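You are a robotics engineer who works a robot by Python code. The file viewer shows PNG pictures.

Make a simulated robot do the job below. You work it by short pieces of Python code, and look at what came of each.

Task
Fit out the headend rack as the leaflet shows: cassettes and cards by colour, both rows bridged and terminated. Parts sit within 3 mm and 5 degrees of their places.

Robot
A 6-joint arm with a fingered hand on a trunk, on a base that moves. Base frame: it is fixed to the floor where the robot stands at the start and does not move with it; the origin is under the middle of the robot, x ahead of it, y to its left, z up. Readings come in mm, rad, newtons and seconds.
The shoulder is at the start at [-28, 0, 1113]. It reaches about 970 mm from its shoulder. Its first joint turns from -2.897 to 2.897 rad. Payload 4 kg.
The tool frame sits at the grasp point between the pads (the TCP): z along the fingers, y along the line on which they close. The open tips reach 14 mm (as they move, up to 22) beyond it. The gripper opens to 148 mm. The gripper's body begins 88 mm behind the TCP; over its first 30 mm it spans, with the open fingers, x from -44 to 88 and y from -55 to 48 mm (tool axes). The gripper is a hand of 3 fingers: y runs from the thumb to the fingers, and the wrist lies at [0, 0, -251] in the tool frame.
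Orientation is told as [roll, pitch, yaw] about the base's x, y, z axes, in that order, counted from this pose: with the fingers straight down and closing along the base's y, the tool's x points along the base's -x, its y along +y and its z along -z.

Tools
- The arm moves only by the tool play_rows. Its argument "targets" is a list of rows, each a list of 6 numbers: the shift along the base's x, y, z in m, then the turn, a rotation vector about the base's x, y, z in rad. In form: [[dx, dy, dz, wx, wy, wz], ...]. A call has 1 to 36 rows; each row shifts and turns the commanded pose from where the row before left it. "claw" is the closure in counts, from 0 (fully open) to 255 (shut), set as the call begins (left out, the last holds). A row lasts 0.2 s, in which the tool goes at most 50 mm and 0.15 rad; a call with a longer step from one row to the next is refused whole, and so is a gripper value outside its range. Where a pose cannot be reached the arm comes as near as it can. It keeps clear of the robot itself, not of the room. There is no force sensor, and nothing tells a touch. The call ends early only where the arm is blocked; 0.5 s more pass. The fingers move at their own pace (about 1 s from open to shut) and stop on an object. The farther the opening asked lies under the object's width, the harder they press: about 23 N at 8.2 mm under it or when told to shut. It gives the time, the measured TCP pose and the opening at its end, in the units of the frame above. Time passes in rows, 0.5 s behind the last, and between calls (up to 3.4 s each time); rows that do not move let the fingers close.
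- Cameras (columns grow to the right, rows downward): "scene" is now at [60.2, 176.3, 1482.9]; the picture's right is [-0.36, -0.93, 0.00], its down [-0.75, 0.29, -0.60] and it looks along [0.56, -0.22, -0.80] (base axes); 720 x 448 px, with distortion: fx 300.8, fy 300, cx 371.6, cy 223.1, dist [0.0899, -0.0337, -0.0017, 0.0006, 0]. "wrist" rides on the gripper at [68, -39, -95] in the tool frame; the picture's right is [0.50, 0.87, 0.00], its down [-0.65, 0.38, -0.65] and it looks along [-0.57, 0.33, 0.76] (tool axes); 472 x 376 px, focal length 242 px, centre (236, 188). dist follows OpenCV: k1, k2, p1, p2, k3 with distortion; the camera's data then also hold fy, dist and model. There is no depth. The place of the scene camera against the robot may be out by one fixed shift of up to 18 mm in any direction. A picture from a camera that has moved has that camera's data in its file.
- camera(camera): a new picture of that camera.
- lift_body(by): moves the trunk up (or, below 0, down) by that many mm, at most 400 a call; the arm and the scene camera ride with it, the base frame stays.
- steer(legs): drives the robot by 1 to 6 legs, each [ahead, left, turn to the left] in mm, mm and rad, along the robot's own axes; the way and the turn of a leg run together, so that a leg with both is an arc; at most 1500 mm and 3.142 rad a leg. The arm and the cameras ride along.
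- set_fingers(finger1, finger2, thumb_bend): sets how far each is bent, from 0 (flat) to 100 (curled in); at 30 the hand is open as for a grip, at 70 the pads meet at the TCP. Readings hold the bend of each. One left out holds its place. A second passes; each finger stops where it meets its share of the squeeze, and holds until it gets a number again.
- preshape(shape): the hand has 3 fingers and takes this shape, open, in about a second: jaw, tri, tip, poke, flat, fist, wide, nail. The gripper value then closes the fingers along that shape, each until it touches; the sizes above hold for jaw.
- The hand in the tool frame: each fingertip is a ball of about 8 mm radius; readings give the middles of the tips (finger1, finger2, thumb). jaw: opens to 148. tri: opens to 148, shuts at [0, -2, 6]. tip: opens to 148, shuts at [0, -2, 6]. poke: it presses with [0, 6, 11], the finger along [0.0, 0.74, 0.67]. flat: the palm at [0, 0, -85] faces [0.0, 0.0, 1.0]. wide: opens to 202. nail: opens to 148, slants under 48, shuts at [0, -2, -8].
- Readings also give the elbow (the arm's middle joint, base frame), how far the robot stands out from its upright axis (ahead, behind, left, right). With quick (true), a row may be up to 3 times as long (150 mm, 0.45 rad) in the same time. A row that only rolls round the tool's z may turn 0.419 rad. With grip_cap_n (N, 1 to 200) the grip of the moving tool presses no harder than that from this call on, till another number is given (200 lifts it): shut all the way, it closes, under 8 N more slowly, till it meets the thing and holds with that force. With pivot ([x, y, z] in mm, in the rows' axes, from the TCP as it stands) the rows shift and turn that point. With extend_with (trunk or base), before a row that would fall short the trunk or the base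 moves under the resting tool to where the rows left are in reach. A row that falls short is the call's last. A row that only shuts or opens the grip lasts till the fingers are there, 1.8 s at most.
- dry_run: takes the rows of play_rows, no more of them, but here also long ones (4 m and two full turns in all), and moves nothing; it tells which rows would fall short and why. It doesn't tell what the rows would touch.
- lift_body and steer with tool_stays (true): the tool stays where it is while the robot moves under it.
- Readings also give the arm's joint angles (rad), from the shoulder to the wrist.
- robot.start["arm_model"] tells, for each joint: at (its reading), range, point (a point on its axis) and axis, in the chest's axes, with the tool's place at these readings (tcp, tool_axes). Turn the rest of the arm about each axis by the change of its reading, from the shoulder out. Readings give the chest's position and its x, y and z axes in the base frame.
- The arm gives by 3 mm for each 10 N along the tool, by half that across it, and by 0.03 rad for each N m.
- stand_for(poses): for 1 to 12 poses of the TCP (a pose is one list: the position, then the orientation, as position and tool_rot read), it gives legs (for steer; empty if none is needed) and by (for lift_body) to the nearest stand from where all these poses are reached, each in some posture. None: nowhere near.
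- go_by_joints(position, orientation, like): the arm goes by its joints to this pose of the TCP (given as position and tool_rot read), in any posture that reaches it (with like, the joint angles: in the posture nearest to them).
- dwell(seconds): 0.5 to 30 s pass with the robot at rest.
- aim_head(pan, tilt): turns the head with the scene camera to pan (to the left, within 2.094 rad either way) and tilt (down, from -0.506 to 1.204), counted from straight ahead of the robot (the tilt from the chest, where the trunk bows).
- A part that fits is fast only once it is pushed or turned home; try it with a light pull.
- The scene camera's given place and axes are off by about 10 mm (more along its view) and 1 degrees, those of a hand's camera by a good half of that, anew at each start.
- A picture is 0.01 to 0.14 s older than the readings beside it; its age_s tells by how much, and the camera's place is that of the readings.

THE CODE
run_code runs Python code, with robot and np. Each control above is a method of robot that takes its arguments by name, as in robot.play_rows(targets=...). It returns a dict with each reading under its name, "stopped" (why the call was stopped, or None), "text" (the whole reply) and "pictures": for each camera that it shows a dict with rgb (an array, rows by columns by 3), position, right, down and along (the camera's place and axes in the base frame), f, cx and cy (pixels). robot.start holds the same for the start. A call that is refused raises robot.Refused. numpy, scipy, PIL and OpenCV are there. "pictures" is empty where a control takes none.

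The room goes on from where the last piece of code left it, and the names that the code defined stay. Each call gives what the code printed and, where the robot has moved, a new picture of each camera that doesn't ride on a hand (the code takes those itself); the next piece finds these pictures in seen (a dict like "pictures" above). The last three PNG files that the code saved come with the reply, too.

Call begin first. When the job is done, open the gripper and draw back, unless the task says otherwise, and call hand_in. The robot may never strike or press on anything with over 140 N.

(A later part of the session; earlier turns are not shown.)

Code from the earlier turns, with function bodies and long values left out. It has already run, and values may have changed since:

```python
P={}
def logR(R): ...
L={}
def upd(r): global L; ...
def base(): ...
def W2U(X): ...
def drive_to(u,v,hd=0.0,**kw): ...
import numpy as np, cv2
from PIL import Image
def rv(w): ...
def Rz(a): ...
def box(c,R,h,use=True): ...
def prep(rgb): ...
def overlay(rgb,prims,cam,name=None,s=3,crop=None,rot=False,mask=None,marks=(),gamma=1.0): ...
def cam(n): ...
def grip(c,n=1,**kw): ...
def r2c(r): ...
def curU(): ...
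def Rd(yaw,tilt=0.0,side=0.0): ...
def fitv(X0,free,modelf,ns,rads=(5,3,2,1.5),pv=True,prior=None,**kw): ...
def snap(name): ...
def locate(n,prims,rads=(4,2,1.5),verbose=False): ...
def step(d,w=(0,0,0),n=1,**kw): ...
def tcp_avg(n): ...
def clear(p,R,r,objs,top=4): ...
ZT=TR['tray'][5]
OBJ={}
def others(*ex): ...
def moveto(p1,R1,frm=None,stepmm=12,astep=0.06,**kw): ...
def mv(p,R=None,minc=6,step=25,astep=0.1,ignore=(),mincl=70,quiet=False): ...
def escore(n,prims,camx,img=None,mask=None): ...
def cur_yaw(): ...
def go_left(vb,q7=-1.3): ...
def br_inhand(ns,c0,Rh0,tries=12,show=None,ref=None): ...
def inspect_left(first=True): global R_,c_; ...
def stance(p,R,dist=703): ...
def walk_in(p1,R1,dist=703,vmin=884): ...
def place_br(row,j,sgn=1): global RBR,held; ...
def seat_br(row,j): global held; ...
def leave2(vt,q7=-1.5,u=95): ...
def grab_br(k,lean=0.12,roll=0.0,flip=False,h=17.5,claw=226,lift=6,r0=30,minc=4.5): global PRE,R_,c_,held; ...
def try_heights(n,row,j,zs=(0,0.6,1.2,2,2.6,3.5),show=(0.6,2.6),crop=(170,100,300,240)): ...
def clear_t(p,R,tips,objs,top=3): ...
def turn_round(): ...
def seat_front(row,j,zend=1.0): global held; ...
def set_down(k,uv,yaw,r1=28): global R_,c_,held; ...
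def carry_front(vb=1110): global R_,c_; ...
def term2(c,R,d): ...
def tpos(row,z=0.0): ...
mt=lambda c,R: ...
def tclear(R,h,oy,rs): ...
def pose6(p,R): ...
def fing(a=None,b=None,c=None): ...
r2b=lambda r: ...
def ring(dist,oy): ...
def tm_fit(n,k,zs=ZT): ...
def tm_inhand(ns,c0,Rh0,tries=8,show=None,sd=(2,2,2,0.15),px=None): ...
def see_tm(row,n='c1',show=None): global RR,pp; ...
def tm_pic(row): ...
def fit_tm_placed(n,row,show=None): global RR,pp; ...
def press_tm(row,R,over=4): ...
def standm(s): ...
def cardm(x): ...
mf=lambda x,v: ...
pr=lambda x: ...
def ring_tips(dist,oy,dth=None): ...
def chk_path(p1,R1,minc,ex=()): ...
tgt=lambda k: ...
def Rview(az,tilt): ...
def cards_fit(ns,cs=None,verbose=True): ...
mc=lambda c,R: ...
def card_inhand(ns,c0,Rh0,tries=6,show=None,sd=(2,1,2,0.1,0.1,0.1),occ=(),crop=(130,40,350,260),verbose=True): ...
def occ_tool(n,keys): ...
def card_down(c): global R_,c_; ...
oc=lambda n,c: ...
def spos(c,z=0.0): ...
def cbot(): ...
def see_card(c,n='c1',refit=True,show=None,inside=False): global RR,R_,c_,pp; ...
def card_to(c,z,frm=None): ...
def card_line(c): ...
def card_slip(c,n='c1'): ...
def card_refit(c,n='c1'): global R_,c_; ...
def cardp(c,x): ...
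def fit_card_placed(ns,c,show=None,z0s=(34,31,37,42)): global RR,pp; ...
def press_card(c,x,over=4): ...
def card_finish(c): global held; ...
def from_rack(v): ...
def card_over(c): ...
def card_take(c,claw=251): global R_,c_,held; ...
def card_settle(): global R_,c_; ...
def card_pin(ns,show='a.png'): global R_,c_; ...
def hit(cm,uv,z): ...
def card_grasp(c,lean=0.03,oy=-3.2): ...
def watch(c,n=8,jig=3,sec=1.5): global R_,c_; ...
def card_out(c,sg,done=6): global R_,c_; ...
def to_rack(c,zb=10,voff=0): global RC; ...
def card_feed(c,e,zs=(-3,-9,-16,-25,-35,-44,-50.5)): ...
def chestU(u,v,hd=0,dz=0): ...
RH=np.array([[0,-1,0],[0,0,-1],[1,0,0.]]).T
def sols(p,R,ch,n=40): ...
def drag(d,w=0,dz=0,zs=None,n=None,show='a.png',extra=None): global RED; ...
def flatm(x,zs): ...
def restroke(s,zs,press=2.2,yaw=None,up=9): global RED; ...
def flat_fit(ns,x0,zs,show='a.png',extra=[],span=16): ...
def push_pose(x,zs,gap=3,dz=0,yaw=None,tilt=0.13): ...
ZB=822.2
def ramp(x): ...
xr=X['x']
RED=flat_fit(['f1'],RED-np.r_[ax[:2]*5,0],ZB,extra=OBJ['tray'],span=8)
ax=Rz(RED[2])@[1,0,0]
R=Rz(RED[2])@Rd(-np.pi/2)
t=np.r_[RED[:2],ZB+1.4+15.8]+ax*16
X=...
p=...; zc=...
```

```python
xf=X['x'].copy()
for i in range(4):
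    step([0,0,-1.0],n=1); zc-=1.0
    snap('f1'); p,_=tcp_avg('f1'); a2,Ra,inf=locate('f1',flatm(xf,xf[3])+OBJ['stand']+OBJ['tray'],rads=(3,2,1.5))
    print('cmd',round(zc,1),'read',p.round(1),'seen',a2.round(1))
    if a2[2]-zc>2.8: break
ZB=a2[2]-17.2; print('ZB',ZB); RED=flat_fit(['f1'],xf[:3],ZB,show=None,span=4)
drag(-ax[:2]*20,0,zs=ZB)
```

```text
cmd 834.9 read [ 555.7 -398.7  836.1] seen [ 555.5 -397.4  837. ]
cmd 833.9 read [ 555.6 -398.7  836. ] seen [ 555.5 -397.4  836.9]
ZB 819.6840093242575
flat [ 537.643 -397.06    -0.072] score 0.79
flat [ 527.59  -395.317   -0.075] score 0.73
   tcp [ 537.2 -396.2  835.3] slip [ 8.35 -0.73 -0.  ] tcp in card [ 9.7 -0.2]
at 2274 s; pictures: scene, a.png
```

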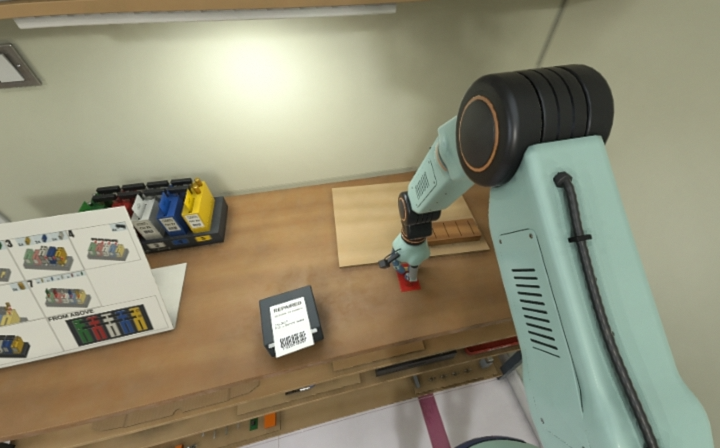

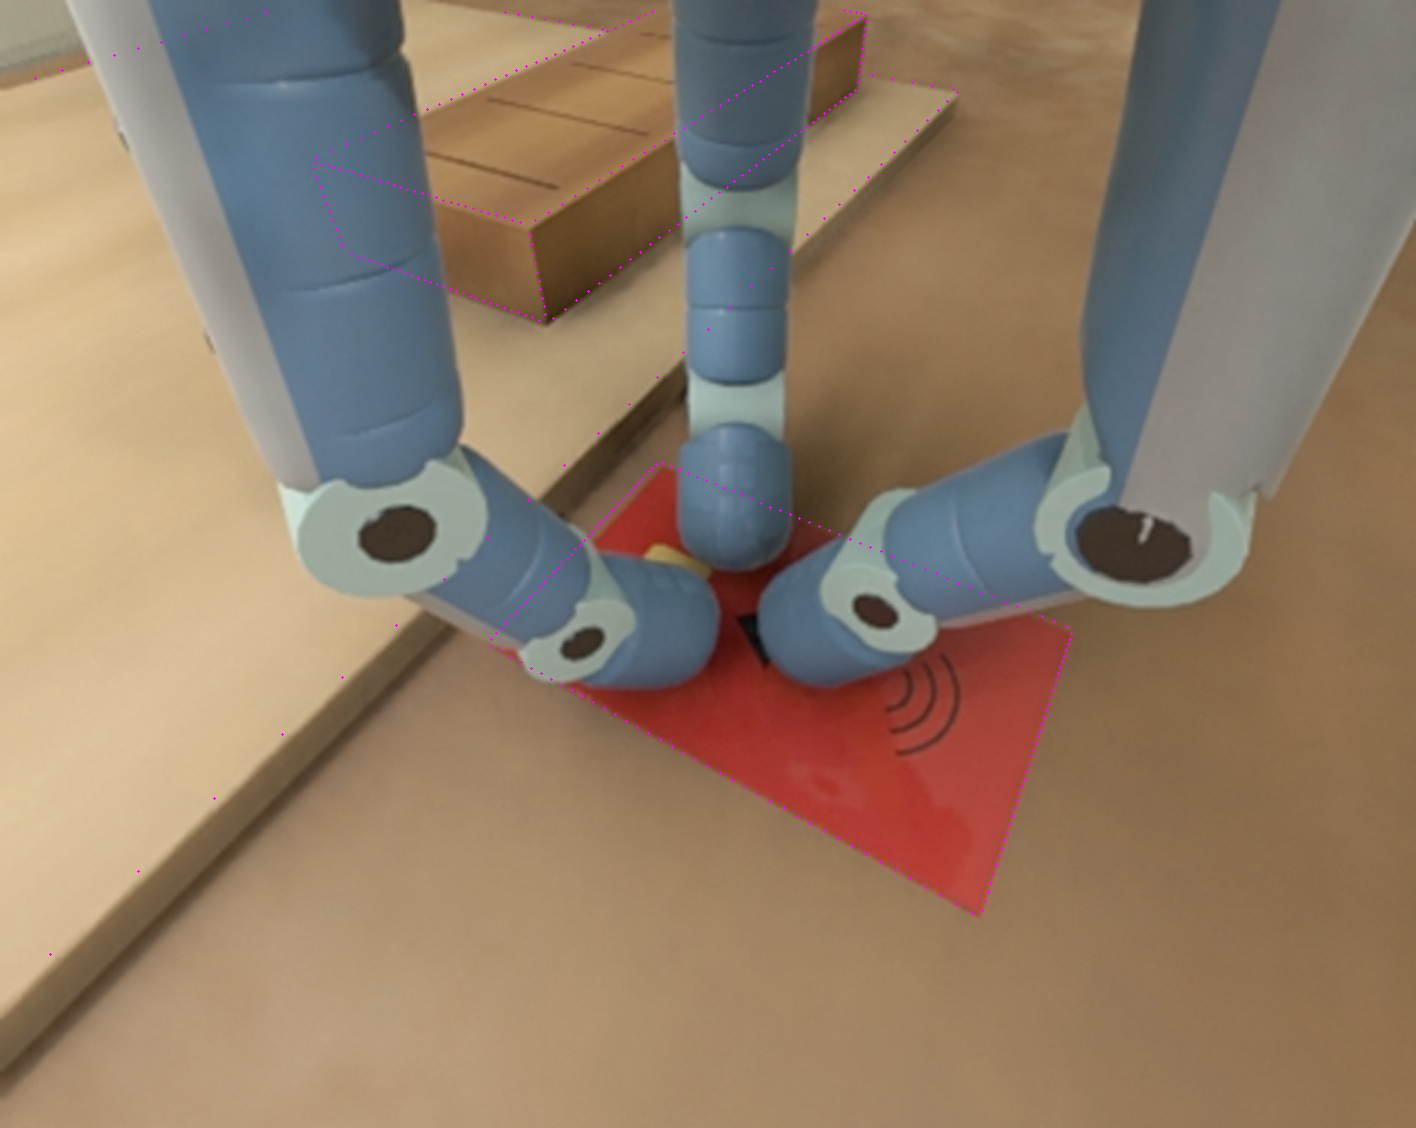

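```python
OBJ['bench']=[box([662,-150,ZB-12],np.eye(3),[296,780,12],False)]
drag([-30,0],0.03,zs=ZB,show=None); step([0,0,15],n=3); step([0,0,70],n=3)
o=W2U(base()[0]); p,R=curU(); print(p)
r=drive_to(55,-150,tool_stays=True); print(curU()[0],np.round(L['joint angles'],2))
```

```text
flat [ 507.754 -397.058   -0.082] score 0.69
   tcp [ 506.5 -397.1  835.7] slip [10.9  -0.55 -0.03] tcp in card [-1.2 -0.2]
[ 505.406 -396.294  917.6  ]
base now [  55.6 -142.2    0. ] 0.004
[ 505.416 -396.194  917.1  ] [ 0.51  0.67  0.    1.73  0.06  0.68 -0.5 ]
at 2284 s; pictures: scene
```

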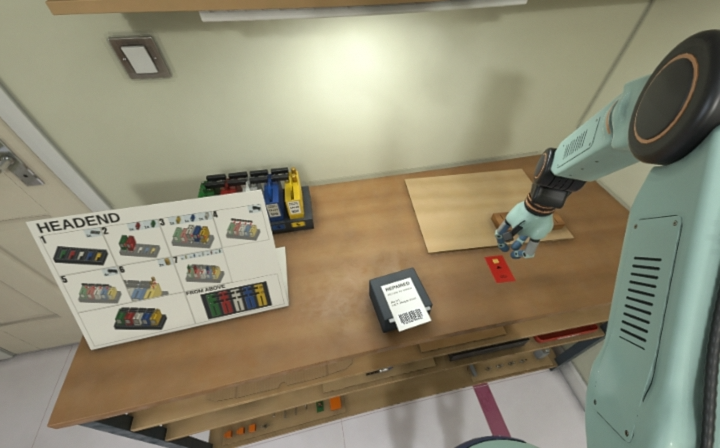

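```python
r=drive_to(55,20,tool_stays=True); print(curU()[0],np.round(L['joint angles'],2)); upd(robot.aim_head(pan=-0.85,tilt=0.85))
grip(r2c(45),2)
mv([400,-400,880],Rd(-np.pi/2)); snap('e0')
mv([380,-400,860],Rd(0)); snap('e1')
ims=[overlay(P[n]['rgb'],flatm(RED,ZB)+[box([662,-150,ZB-12],np.eye(3),[296,780,12],True)],cam(n),None,s=2,rot=True,gamma=0.8) for n in ('e0','e1')]
Image.fromarray(np.hstack(ims)).save('a.png')
```

```text
base now [53.3 18.3  0. ] 0.0
[ 505.138 -397.976  917.3  ] [ 0.73  0.88  0.    1.3   0.07  0.91 -0.72]
mv [ 400 -400  880] q [ 0.86  0.8   0.    1.64  0.1   0.65 -0.94] shelf 341 clear (45.8, 'bench', 'f10', np.int64(9))
mv [ 380 -400  860] q [ 0.89  0.81  0.    1.69  0.11  0.59 -2.55] shelf 423 clear (25.8, 'bench', 'f20', np.int64(19))
at 2295 s; pictures: scene, a.png
```

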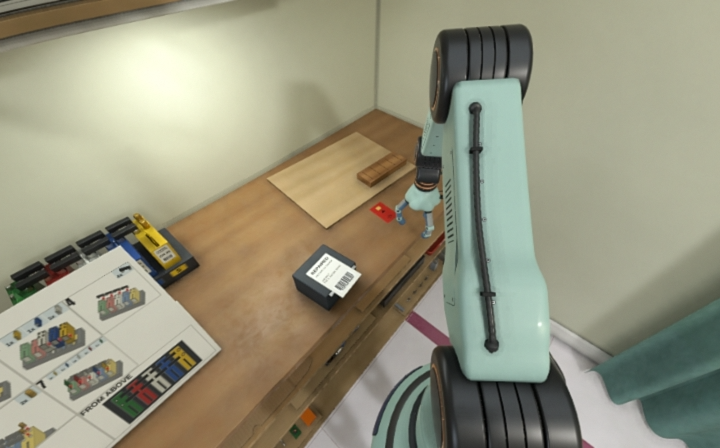

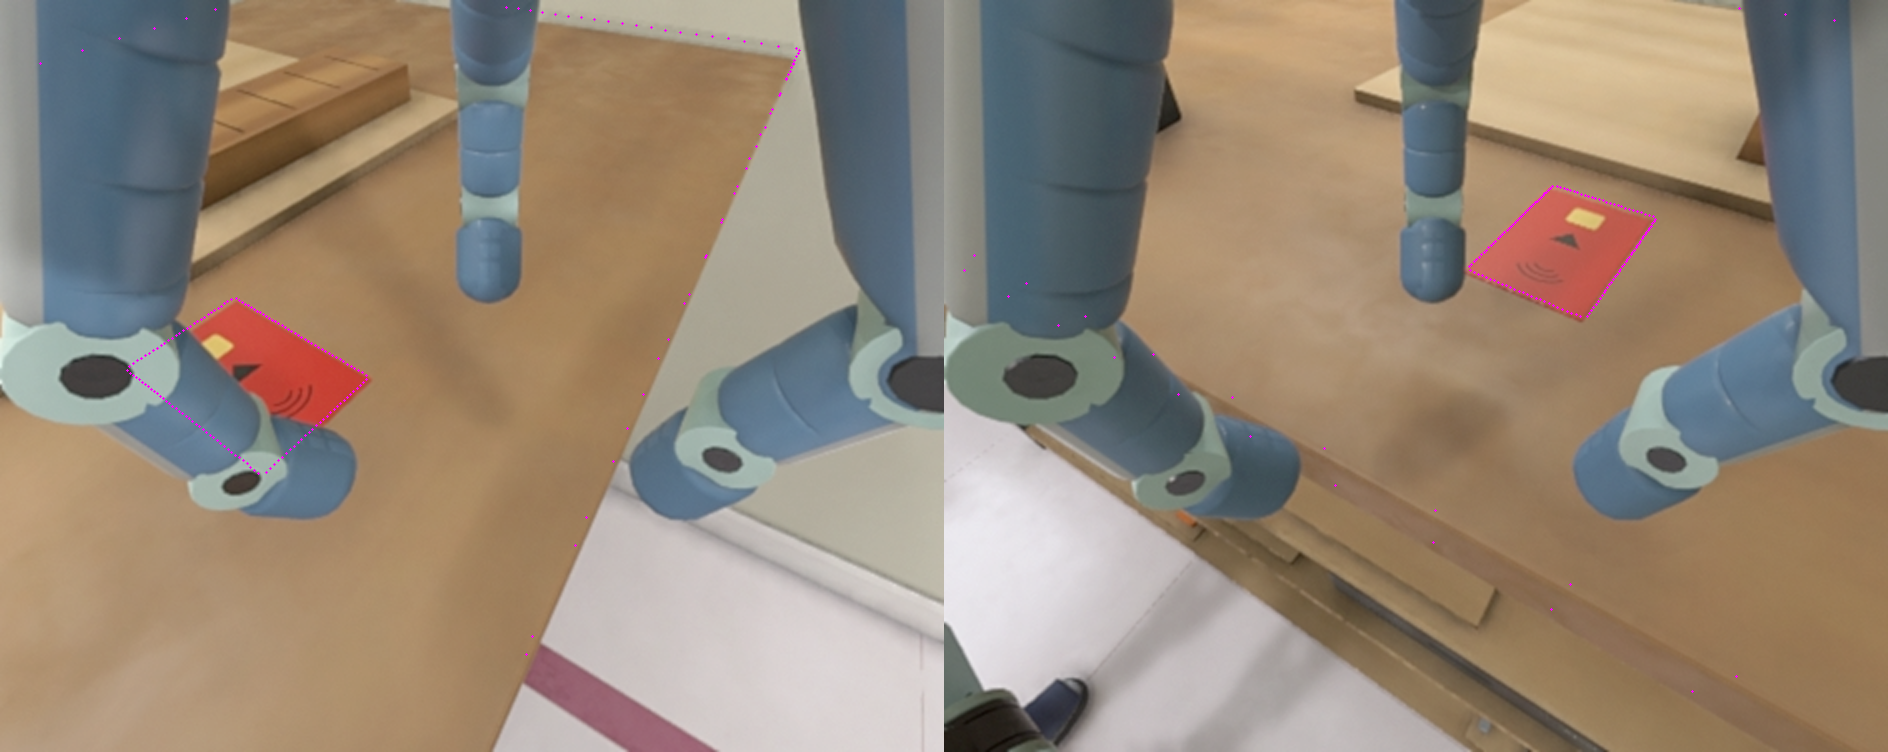

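```python
def edgem(x): return [box([x[0]+150*np.cos(x[1]),-400+150*np.sin(x[1]),x[2]-12],Rz(x[1]),[150,250,12],'top')]
def edge_pts(n,us=(366,),vs=np.arange(-560,-250,10.),z=None,win=9):
    cm=cam(n); img=prep(P[n]['rgb']); g=P[n]['rgb'].astype(float); out=[]; z=ZB if z is None else z
    from scipy.ndimage import map_coordinates
    for v in vs:
        uu=np.arange(366-win,366+win,0.2); px=cm.proj(np.c_[uu,np.full(len(uu),v),np.full(len(uu),z)])
        if px.min()<2 or px[:,0].max()>469 or px[:,1].max()>373: continue
        pr=np.stack([map_coordinates(g[...,k],[px[:,1],px[:,0]],order=1) for k in range(3)],1); d=np.linalg.norm(pr[6:]-pr[:-6],axis=1); j=d.argmax(); out.append((v,uu[j+3],d[j]))
    return np.array(out)
print(edge_pts('e0').round(1).tolist()); print(edge_pts('e1').round(1).tolist())
mv([420,-400,900],Rd(-np.pi/2+0.01)); mv([420,-400,900],Rd(-np.pi+0.01)); mv([420,-400,900],Rd(-1.5*np.pi+0.01))
def swing(s,far): R=rv([0,s*np.pi/2,0])@RH; return np.array(far,float)-R@[0,-2,78],R
for s in (0.75,0.5,0.25,0.0):
    p,R=swing(s,[400,-400,860]); mv(p,R,minc=15)
print(curU()[0],logR(curU()[1]@RH.T),np.round(L['joint angles'],2)); snap('h0')
overlay(P['h0']['rgb'],flatm(RED,ZB)+edgem([365,0,ZB]),cam('h0'),'a.png',s=3,rot=True,gamma=0.8);
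```

```text
[[-560.0, 364.6, 51.8], [-550.0, 364.2, 44.6], [-540.0, 364.4, 53.0], [-530.0, 364.0, 50.9], [-520.0, 364.2, 53.9], [-510.0, 364.2, 49.4], [-500.0, 364.2, 54.1], [-490.0, 364.2, 52.8], [-480.0, 364.0, 52.3], [-470.0, 364.0, 54.7], [-460.0, 364.0, 53.1], [-450.0, 358.6, 67.6], [-440.0, 361.0, 68.3], [-430.0, 358.4, 91.7], [-420.0, 363.8, 82.7], [-410.0, 363.6, 117.6], [-400.0, 363.6, 122.4], [-390.0, 363.6, 130.4], [-380.0, 363.6, 132.0], [-370.0, 363.4, 122.8], [-360.0, 363.4, 27.6], [-350.0, 363.4, 140.6]]
[[-490.0, 364.6, 16.1], [-480.0, 364.2, 16.5], [-470.0, 364.4, 17.5], [-460.0, 364.4, 20.0], [-450.0, 364.4, 15.8], [-440.0, 364.0, 22.2], [-430.0, 364.0, 24.6], [-420.0, 364.2, 27.7], [-410.0, 364.0, 26.0], [-400.0, 364.0, 28.9], [-390.0, 364.0, 28.2], [-380.0, 364.0, 33.6], [-370.0, 363.8, 37.1], [-360.0, 363.6, 35.0], [-350.0, 363.6, 42.6], [-340.0, 361.4, 32.2], [-330.0, 363.6, 30.0], [-320.0, 359.2, 74.8], [-310.0, 361.4, 32.8], [-300.0, 363.8, 53.4], [-290.0, 366.4, 59.1], [-280.0, 368.6, 63.0], [-270.0, 370.6, 65.5], [-260.0, 362.2, 47.5]]
mv [ 420 -400  900] q [ 0.83  0.78  0.    1.59  0.09  0.72 -0.91] shelf 398 clear (28.2, 'bench', 'th0', np.int64(0))
mv [ 420 -400  900] q [0.83 0.78 0.   1.59 0.09 0.72 0.66] shelf 396 clear (64.4, 'card_red', 'f10', np.int64(11))
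mv [ 420 -400  900] q [0.83 0.78 0.   1.59 0.09 0.72 2.23] shelf 398 clear (64.4, 'card_red', 'th0', np.int64(19))
mv [ 368. -400.  931.] q [1.07 0.62 0.   1.93 0.9  0.54 1.29] shelf 423 clear (69.5, 'bench', 'f20', np.int64(0))
mv [ 343. -400.  914.] q [1.27 0.74 0.   2.06 1.56 0.82 0.46] shelf 540 clear (73.1, 'bench', 'f10', np.int64(4))
mv [ 327. -400.  888.] q [1.41 1.02 0.   2.   1.68 1.24 0.13] shelf 586 clear (53.3, 'bench', 'f10', np.int64(4))
mv [ 322. -400.  858.] q [1.45 1.36 0.   1.77 1.69 1.65 0.02] shelf 627 clear (32.8, 'bench', 'f10', np.int64(4))
[ 322.658 -397.839  858.5  ] [ 0.    -0.002  0.007] [1.44 1.35 0.   1.77 1.69 1.65 0.02]
at 2311 s; pictures: scene, a.png
```

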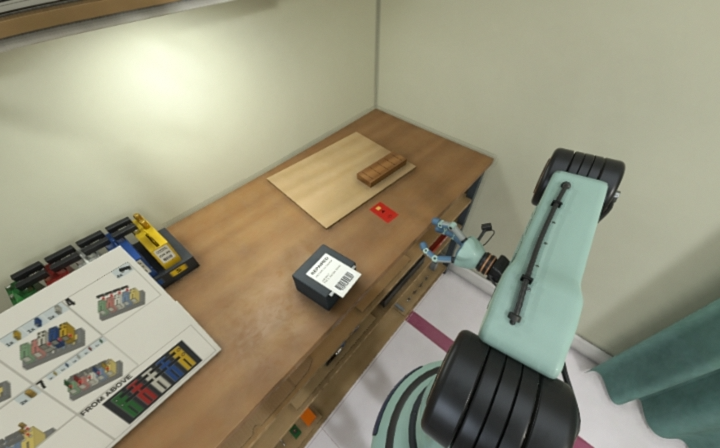

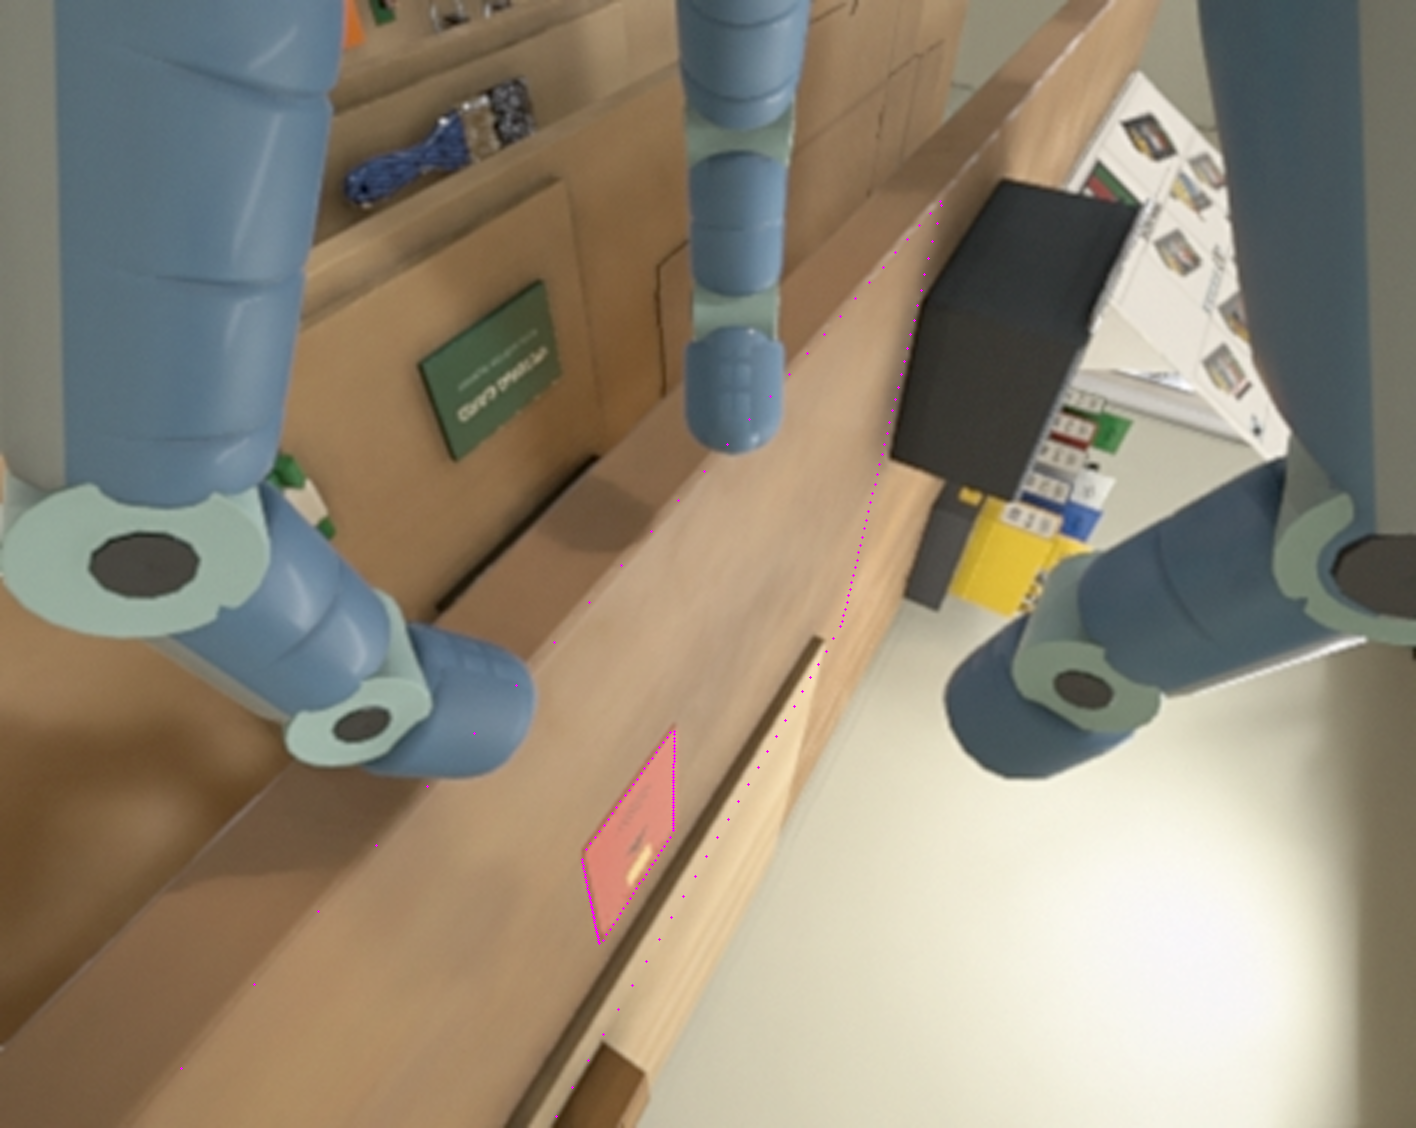

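```python
UE=363.7; OBJ['bench']=[box([(958+UE)/2,-150,ZB-15],np.eye(3),[(958-UE)/2,780,15],False)]
for s in (0.25,0.5,0.75,1.0):
    p,R=swing(s,[400+20*s,-400,860-20*s]); mv(p,R,minc=15,quiet=True)
mv([440,-400,900],Rd(-np.pi+0.01),quiet=True); mv([470,-400,900],Rd(-np.pi/2),quiet=True); grip(r2c(19),2)
p,R=push_pose(RED,ZB,gap=4); mv(p+[0,0,20],R,minc=4); snap('f1'); RED=flat_fit(['f1'],RED,ZB,show=None,span=4)
p,R=push_pose(RED,ZB,gap=4); print(clear(p,R,19,others('bench')))
moveto(p+[0,0,4],R,tcp_avg('f1'),stepmm=6); snap('f1'); moveto(p+[0,0,-1.0],R,tcp_avg('f1'),stepmm=2); snap('f1'); print(tcp_avg('f1')[0].round(1),p.round(1))
drag([-40,2],0.06,zs=ZB,extra=OBJ['tray']+edgem([UE,0,ZB]))
```

```text
mv [ 552. -401.  857.] q [ 0.66  1.17  0.    0.87 -0.02  1.14 -0.57] shelf 307 clear (20.6, 'tray', 'f10', np.int64(7))
flat [ 507.924 -396.242   -0.076] score 0.8
[(3.6, 'card_red', 'th0'), (9.2, 'tray', 'f10'), (29.3, 'stand', 'f21'), (151.4, 'printer', 'cam')]
[ 552.1 -400.   836.8] [ 551.9 -399.6  836.7]
flat [ 473.434 -397.73     0.004] score 0.85
   tcp [ 511.4 -398.4  836.6] slip [ 6.33 -0.43  0.02] tcp in card [38.  -0.8]
at 2330 s; pictures: scene, a.png
```

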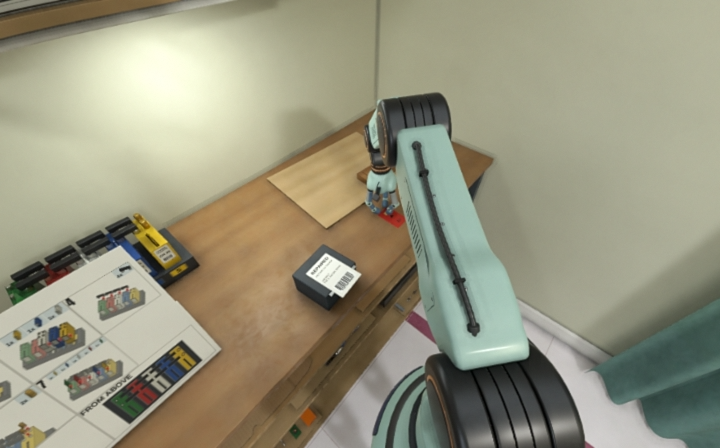

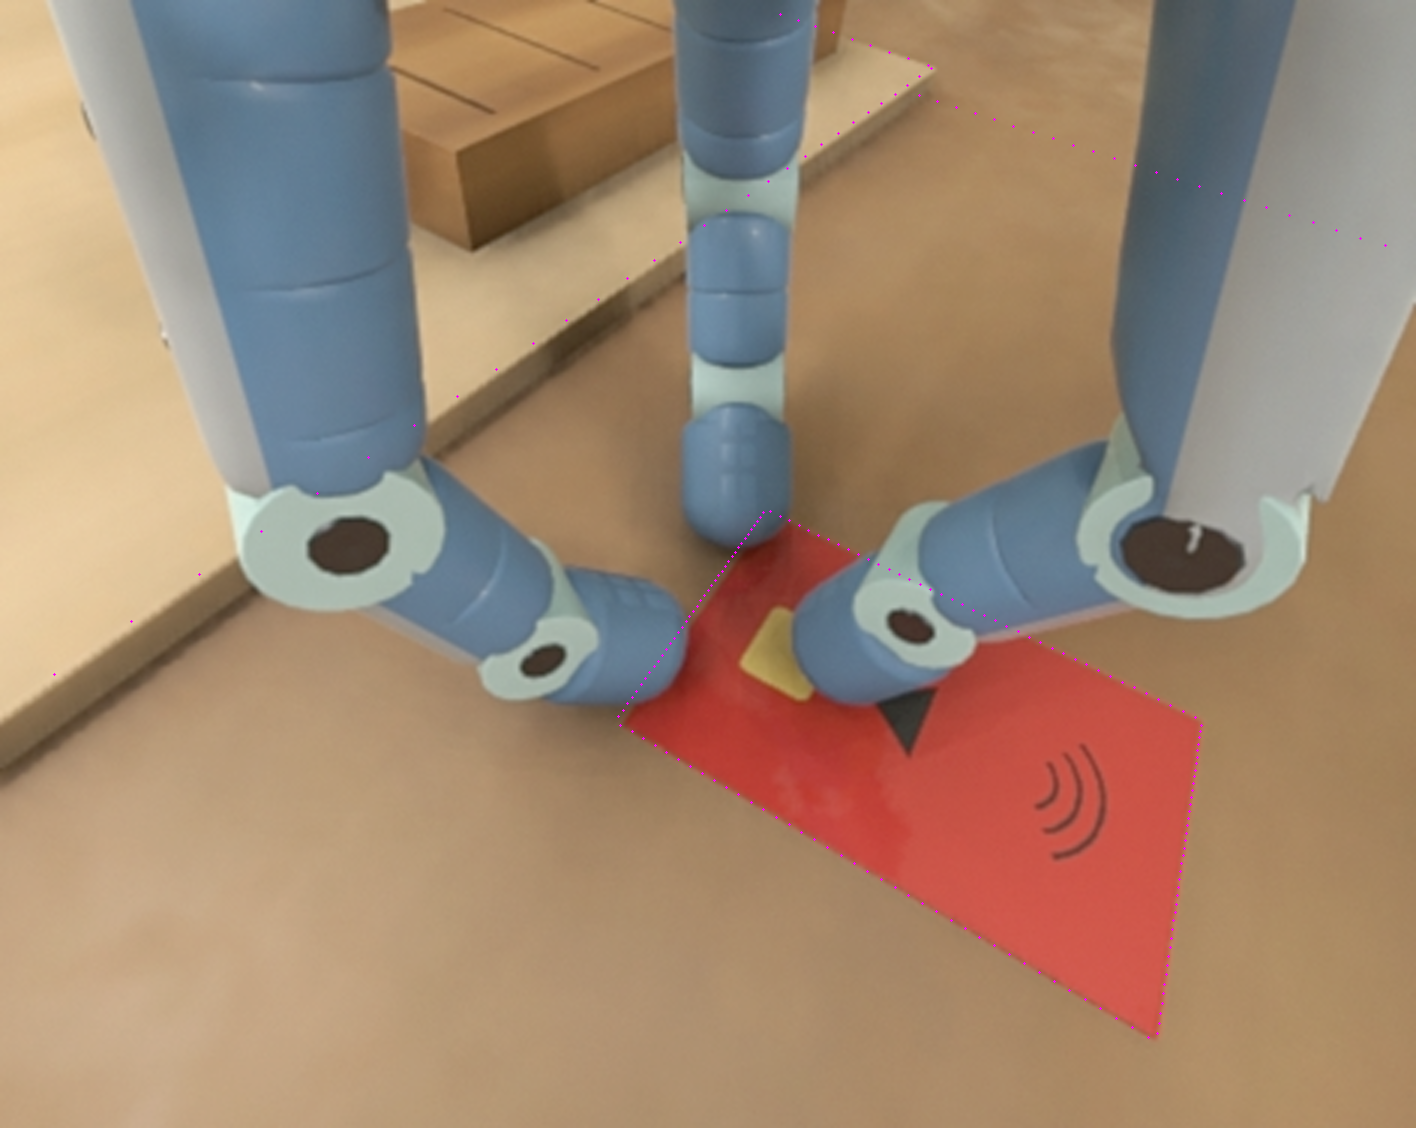

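```python
drag([-36,0],0,zs=ZB,show=None); drag([404-RED[0],0],0,zs=ZB,extra=edgem([UE,0,ZB]))
```

```text
flat [ 439.069 -396.464   -0.034] score 0.83
   tcp [ 476.  -398.2  836.7] slip [ 1.01  1.09 -0.04] tcp in card [37.  -0.5]
flat [ 403.601 -396.22    -0.019] score 0.8
   tcp [ 440.2 -397.7  835.9] slip [ 0.32 -0.25  0.01] tcp in card [36.7 -0.8]
at 2335 s; pictures: scene, a.png
```

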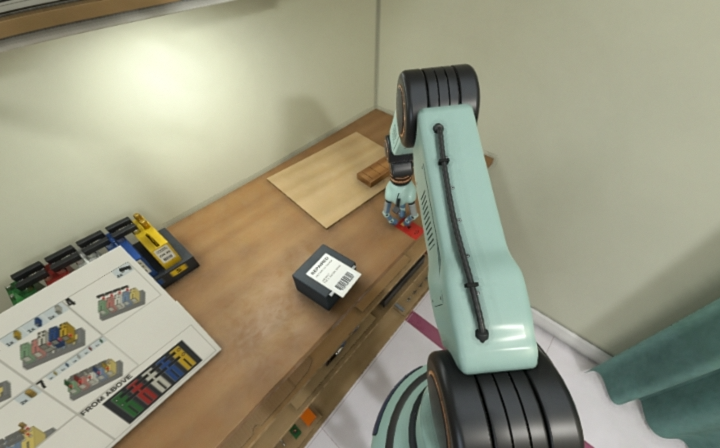

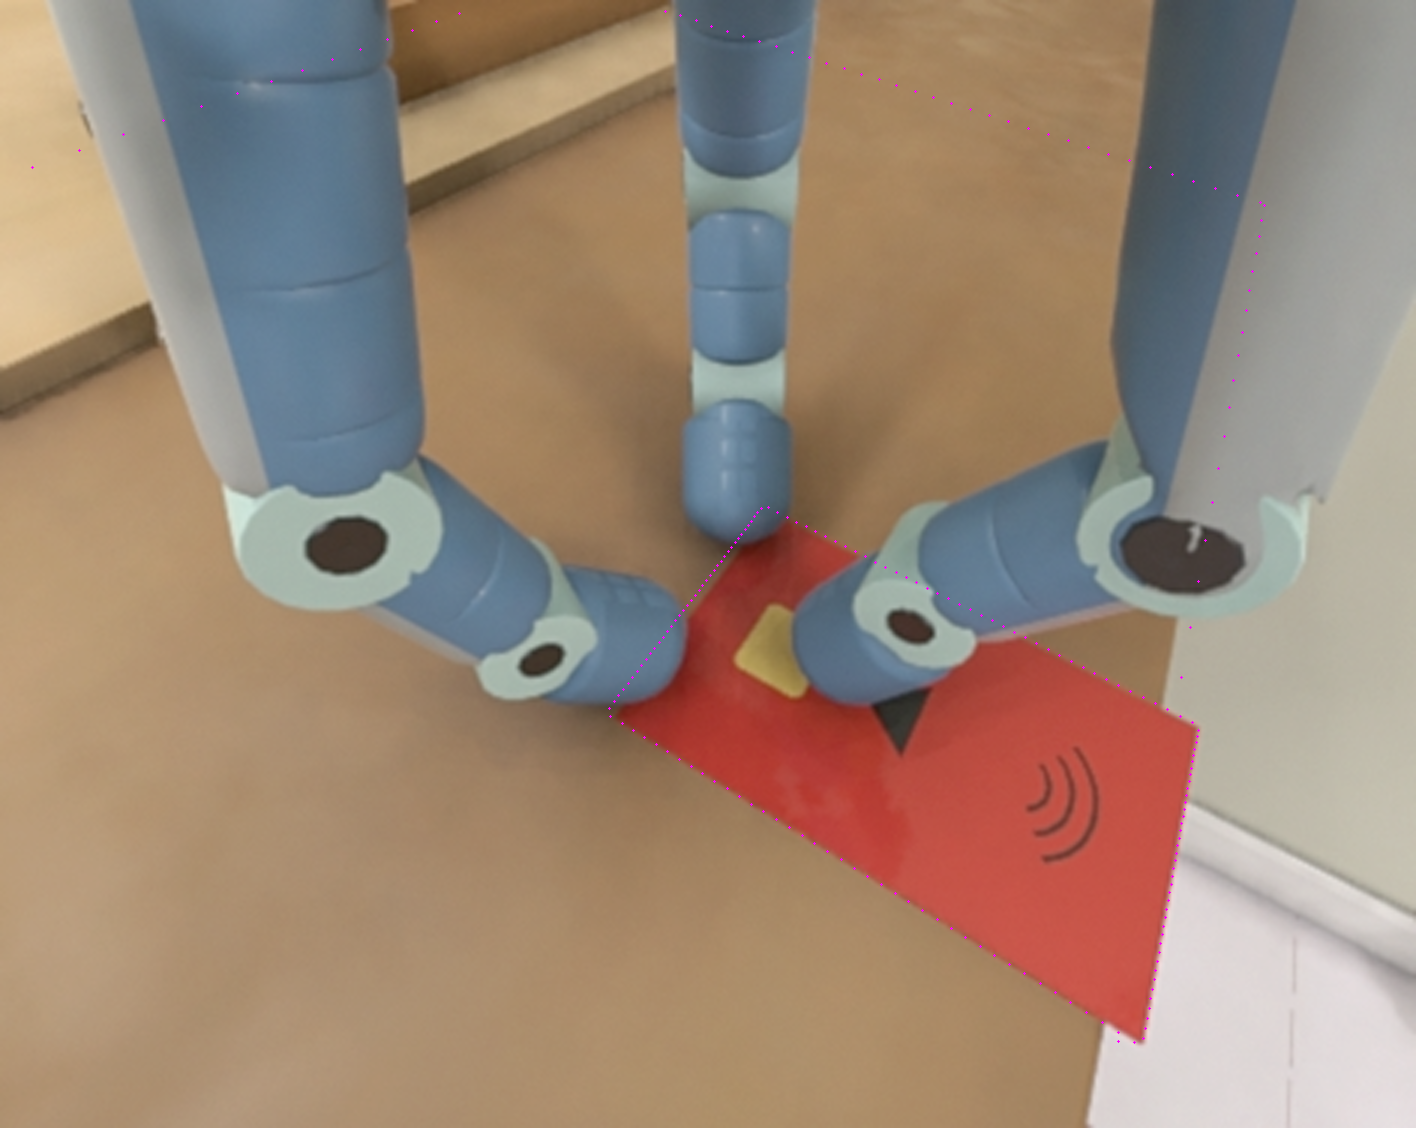

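```python
print(edge_pts('f1',vs=np.arange(-440,-340,6.)).round(1).tolist())
drag([-14,0],0.01,zs=ZB,n=8,show=None); print(edge_pts('f1',vs=np.arange(-440,-340,6.)).round(1).tolist())
drag([381-RED[0],0],0,zs=ZB,n=6,extra=edgem([UE,0,ZB])); print(edge_pts('f1',vs=np.arange(-440,-340,6.)).round(1).tolist())
```

```text
[[-440.0, 366.2, 93.5], [-434.0, 366.2, 88.6], [-428.0, 366.0, 93.3], [-422.0, 359.6, 117.6], [-416.0, 359.8, 134.0], [-410.0, 360.0, 132.7], [-404.0, 360.2, 173.2], [-398.0, 360.2, 125.8], [-392.0, 360.2, 196.4], [-386.0, 360.4, 213.4], [-380.0, 360.4, 209.9], [-374.0, 360.6, 213.0], [-368.0, 365.6, 201.8]]
flat [ 391.173 -398.318   -0.01 ] score 0.88
   tcp [ 428.1 -399.1  837.6] slip [-0.31 -0.37 -0.  ] tcp in card [37.  -0.4]
[[-440.0, 366.2, 74.3], [-434.0, 366.4, 83.4], [-428.0, 366.4, 101.2], [-422.0, 369.2, 3.9], [-416.0, 371.4, 6.1], [-410.0, 366.2, 30.7], [-404.0, 360.6, 60.5], [-398.0, 359.8, 76.2], [-392.0, 362.0, 73.7], [-386.0, 366.6, 3.2], [-380.0, 368.4, 3.4], [-374.0, 358.0, 3.0], [-368.0, 365.8, 164.2], [-362.0, 365.8, 158.9]]
flat [ 380.292 -397.161    0.007] score 0.84
   tcp [ 417.2 -398.2  836.8] slip [0.03 0.21 0.02] tcp in card [36.9 -1.3]
[[-440.0, 358.6, 37.7], [-434.0, 361.4, 41.8], [-428.0, 365.2, 83.9], [-422.0, 372.2, 59.1], [-416.0, 374.2, 8.2], [-410.0, 365.6, 9.7], [-404.0, 371.8, 6.9], [-398.0, 357.6, 78.8], [-392.0, 357.6, 14.5], [-386.0, 372.4, 4.5], [-380.0, 374.2, 13.1], [-374.0, 374.2, 14.5], [-368.0, 365.0, 174.8], [-362.0, 365.0, 164.9], [-356.0, 365.0, 29.8], [-350.0, 364.8, 27.5]]
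at 2339 s; pictures: scene, a.png
```

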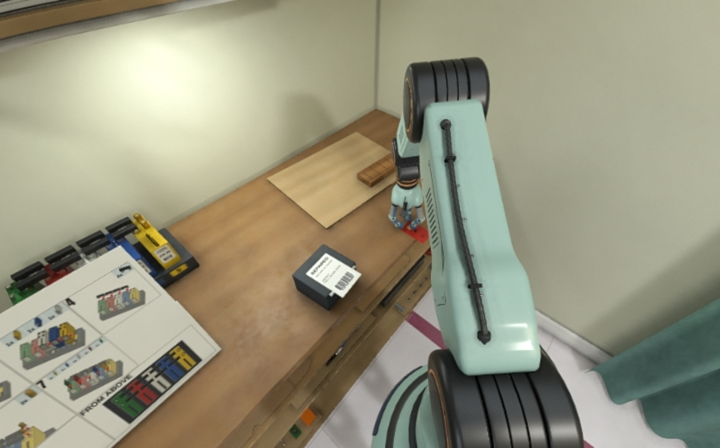

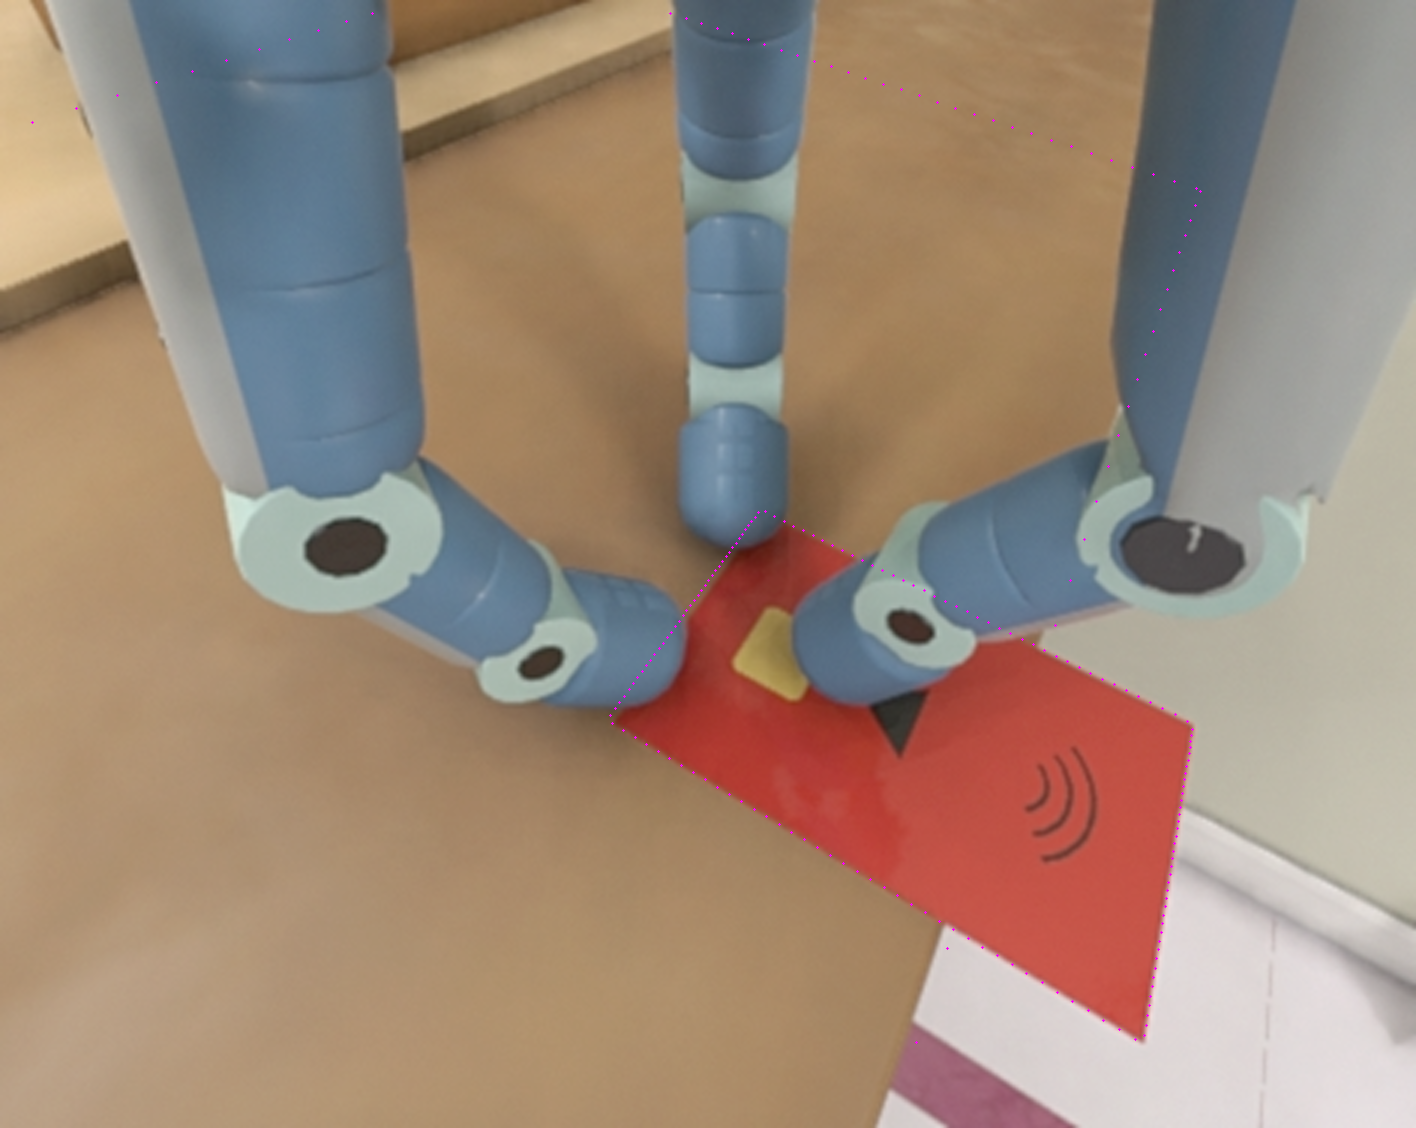

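```python
step([-1.5,0,0],n=2); step([0.3,0,3],n=8); step([2,0,20],n=4); snap('f1'); grip(r2c(40),2); snap('f2')
RED=flat_fit(['f2'],RED,ZB,extra=edgem([365,0,ZB]),span=4); OBJ['card_red']=flatm(RED,ZB); print(edge_pts('f2',vs=np.arange(-460,-330,6.)).round(1).tolist())
```

```text
flat [ 378.105 -397.531   -0.008] score 0.73
[[-460.0, 360.6, 55.6], [-454.0, 358.0, 51.2], [-448.0, 369.2, 81.6], [-442.0, 369.0, 67.9], [-436.0, 360.4, 138.4], [-430.0, 366.0, 51.7], [-424.0, 359.0, 9.3], [-418.0, 373.2, 4.9], [-412.0, 373.2, 39.3], [-406.0, 374.2, 4.7], [-400.0, 371.2, 7.5], [-394.0, 357.6, 44.7], [-388.0, 369.8, 15.6], [-382.0, 369.4, 13.6], [-376.0, 368.6, 12.6], [-370.0, 364.6, 150.3], [-364.0, 364.6, 144.9], [-358.0, 364.6, 24.2], [-352.0, 364.4, 115.7]]
at 2344 s; pictures: scene, a.png
```

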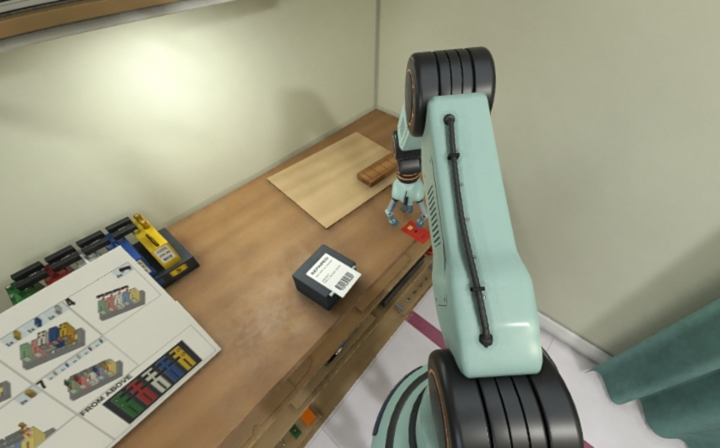

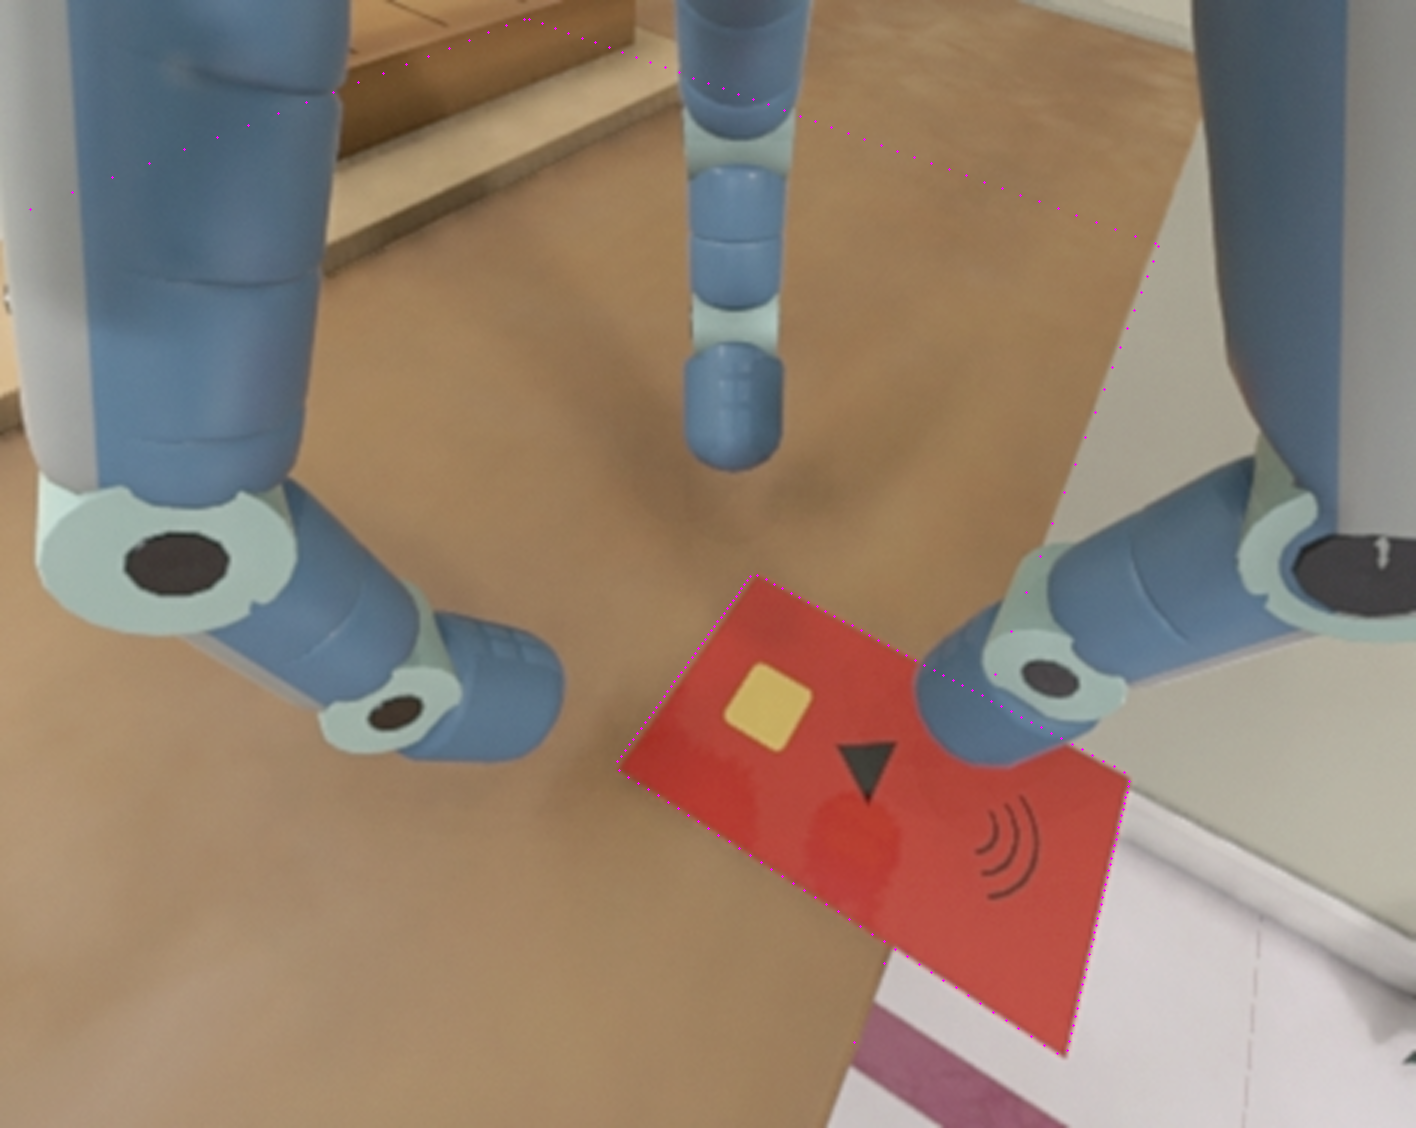

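```python
step([0,0,40],n=3); grip(r2c(24),2); mv([420,-398,905],Rd(-np.pi/2+0.01),quiet=True); mv([420,-398,905],Rd(-np.pi+0.01),quiet=True); mv([410,-398,925],Rd(-1.5*np.pi+0.01),quiet=True)
for s in (0.75,0.5,0.25,0.0):
    p,R=swing(s,[372,-398,862]); mv(p,R,minc=15)
snap('h0'); mv([296,-397.5,822],RH,minc=12,step=10); snap('h1')
X,V=fitv(dict(x=np.r_[RED,ZB]),dict(x=None),lambda x,v:flatm(x['x'],x['x'][3]),['h0','h1'],rads=(6,3,1.5),pv=False,verbose=False); print(X['x'].round(2),RED,tcp_avg('h1')[0])
overlay(P['h1']['rgb'],flatm(X['x'],X['x'][3])+edgem([365,0,ZB]),cam('h1'),'a.png',s=3,rot=True,gamma=0.8);
```

```text
mv [ 340. -398.  933.] q [1.12 0.59 0.   1.98 0.92 0.54 1.22] shelf 431 clear (88.7, 'card_red', 'f10', np.int64(0))
mv [ 315. -398.  916.] q [1.33 0.73 0.   2.09 1.52 0.84 0.43] shelf 559 clear (76.9, 'card_red', 'f10', np.int64(4))
mv [ 299. -398.  890.] q [1.48 1.02 0.   2.01 1.62 1.25 0.12] shelf 605 clear (57.3, 'card_red', 'f10', np.int64(4))
mv [ 294. -398.  860.] q [1.51 1.35 0.   1.78 1.63 1.65 0.  ] shelf 650 clear (35.9, 'card_red', 'f10', np.int64(4))
mv [ 296. -398.  822.] q [ 1.5   1.45  0.    1.69  1.64  1.65 -0.  ] shelf 679 clear (25.0, 'card_red', 'f10', np.int64(2))
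[ 375.04 -397.15    0.01  819.87] [ 378.105 -397.531   -0.008] [ 294.847 -396.19   823.327]
at 2361 s; pictures: scene, a.png
```

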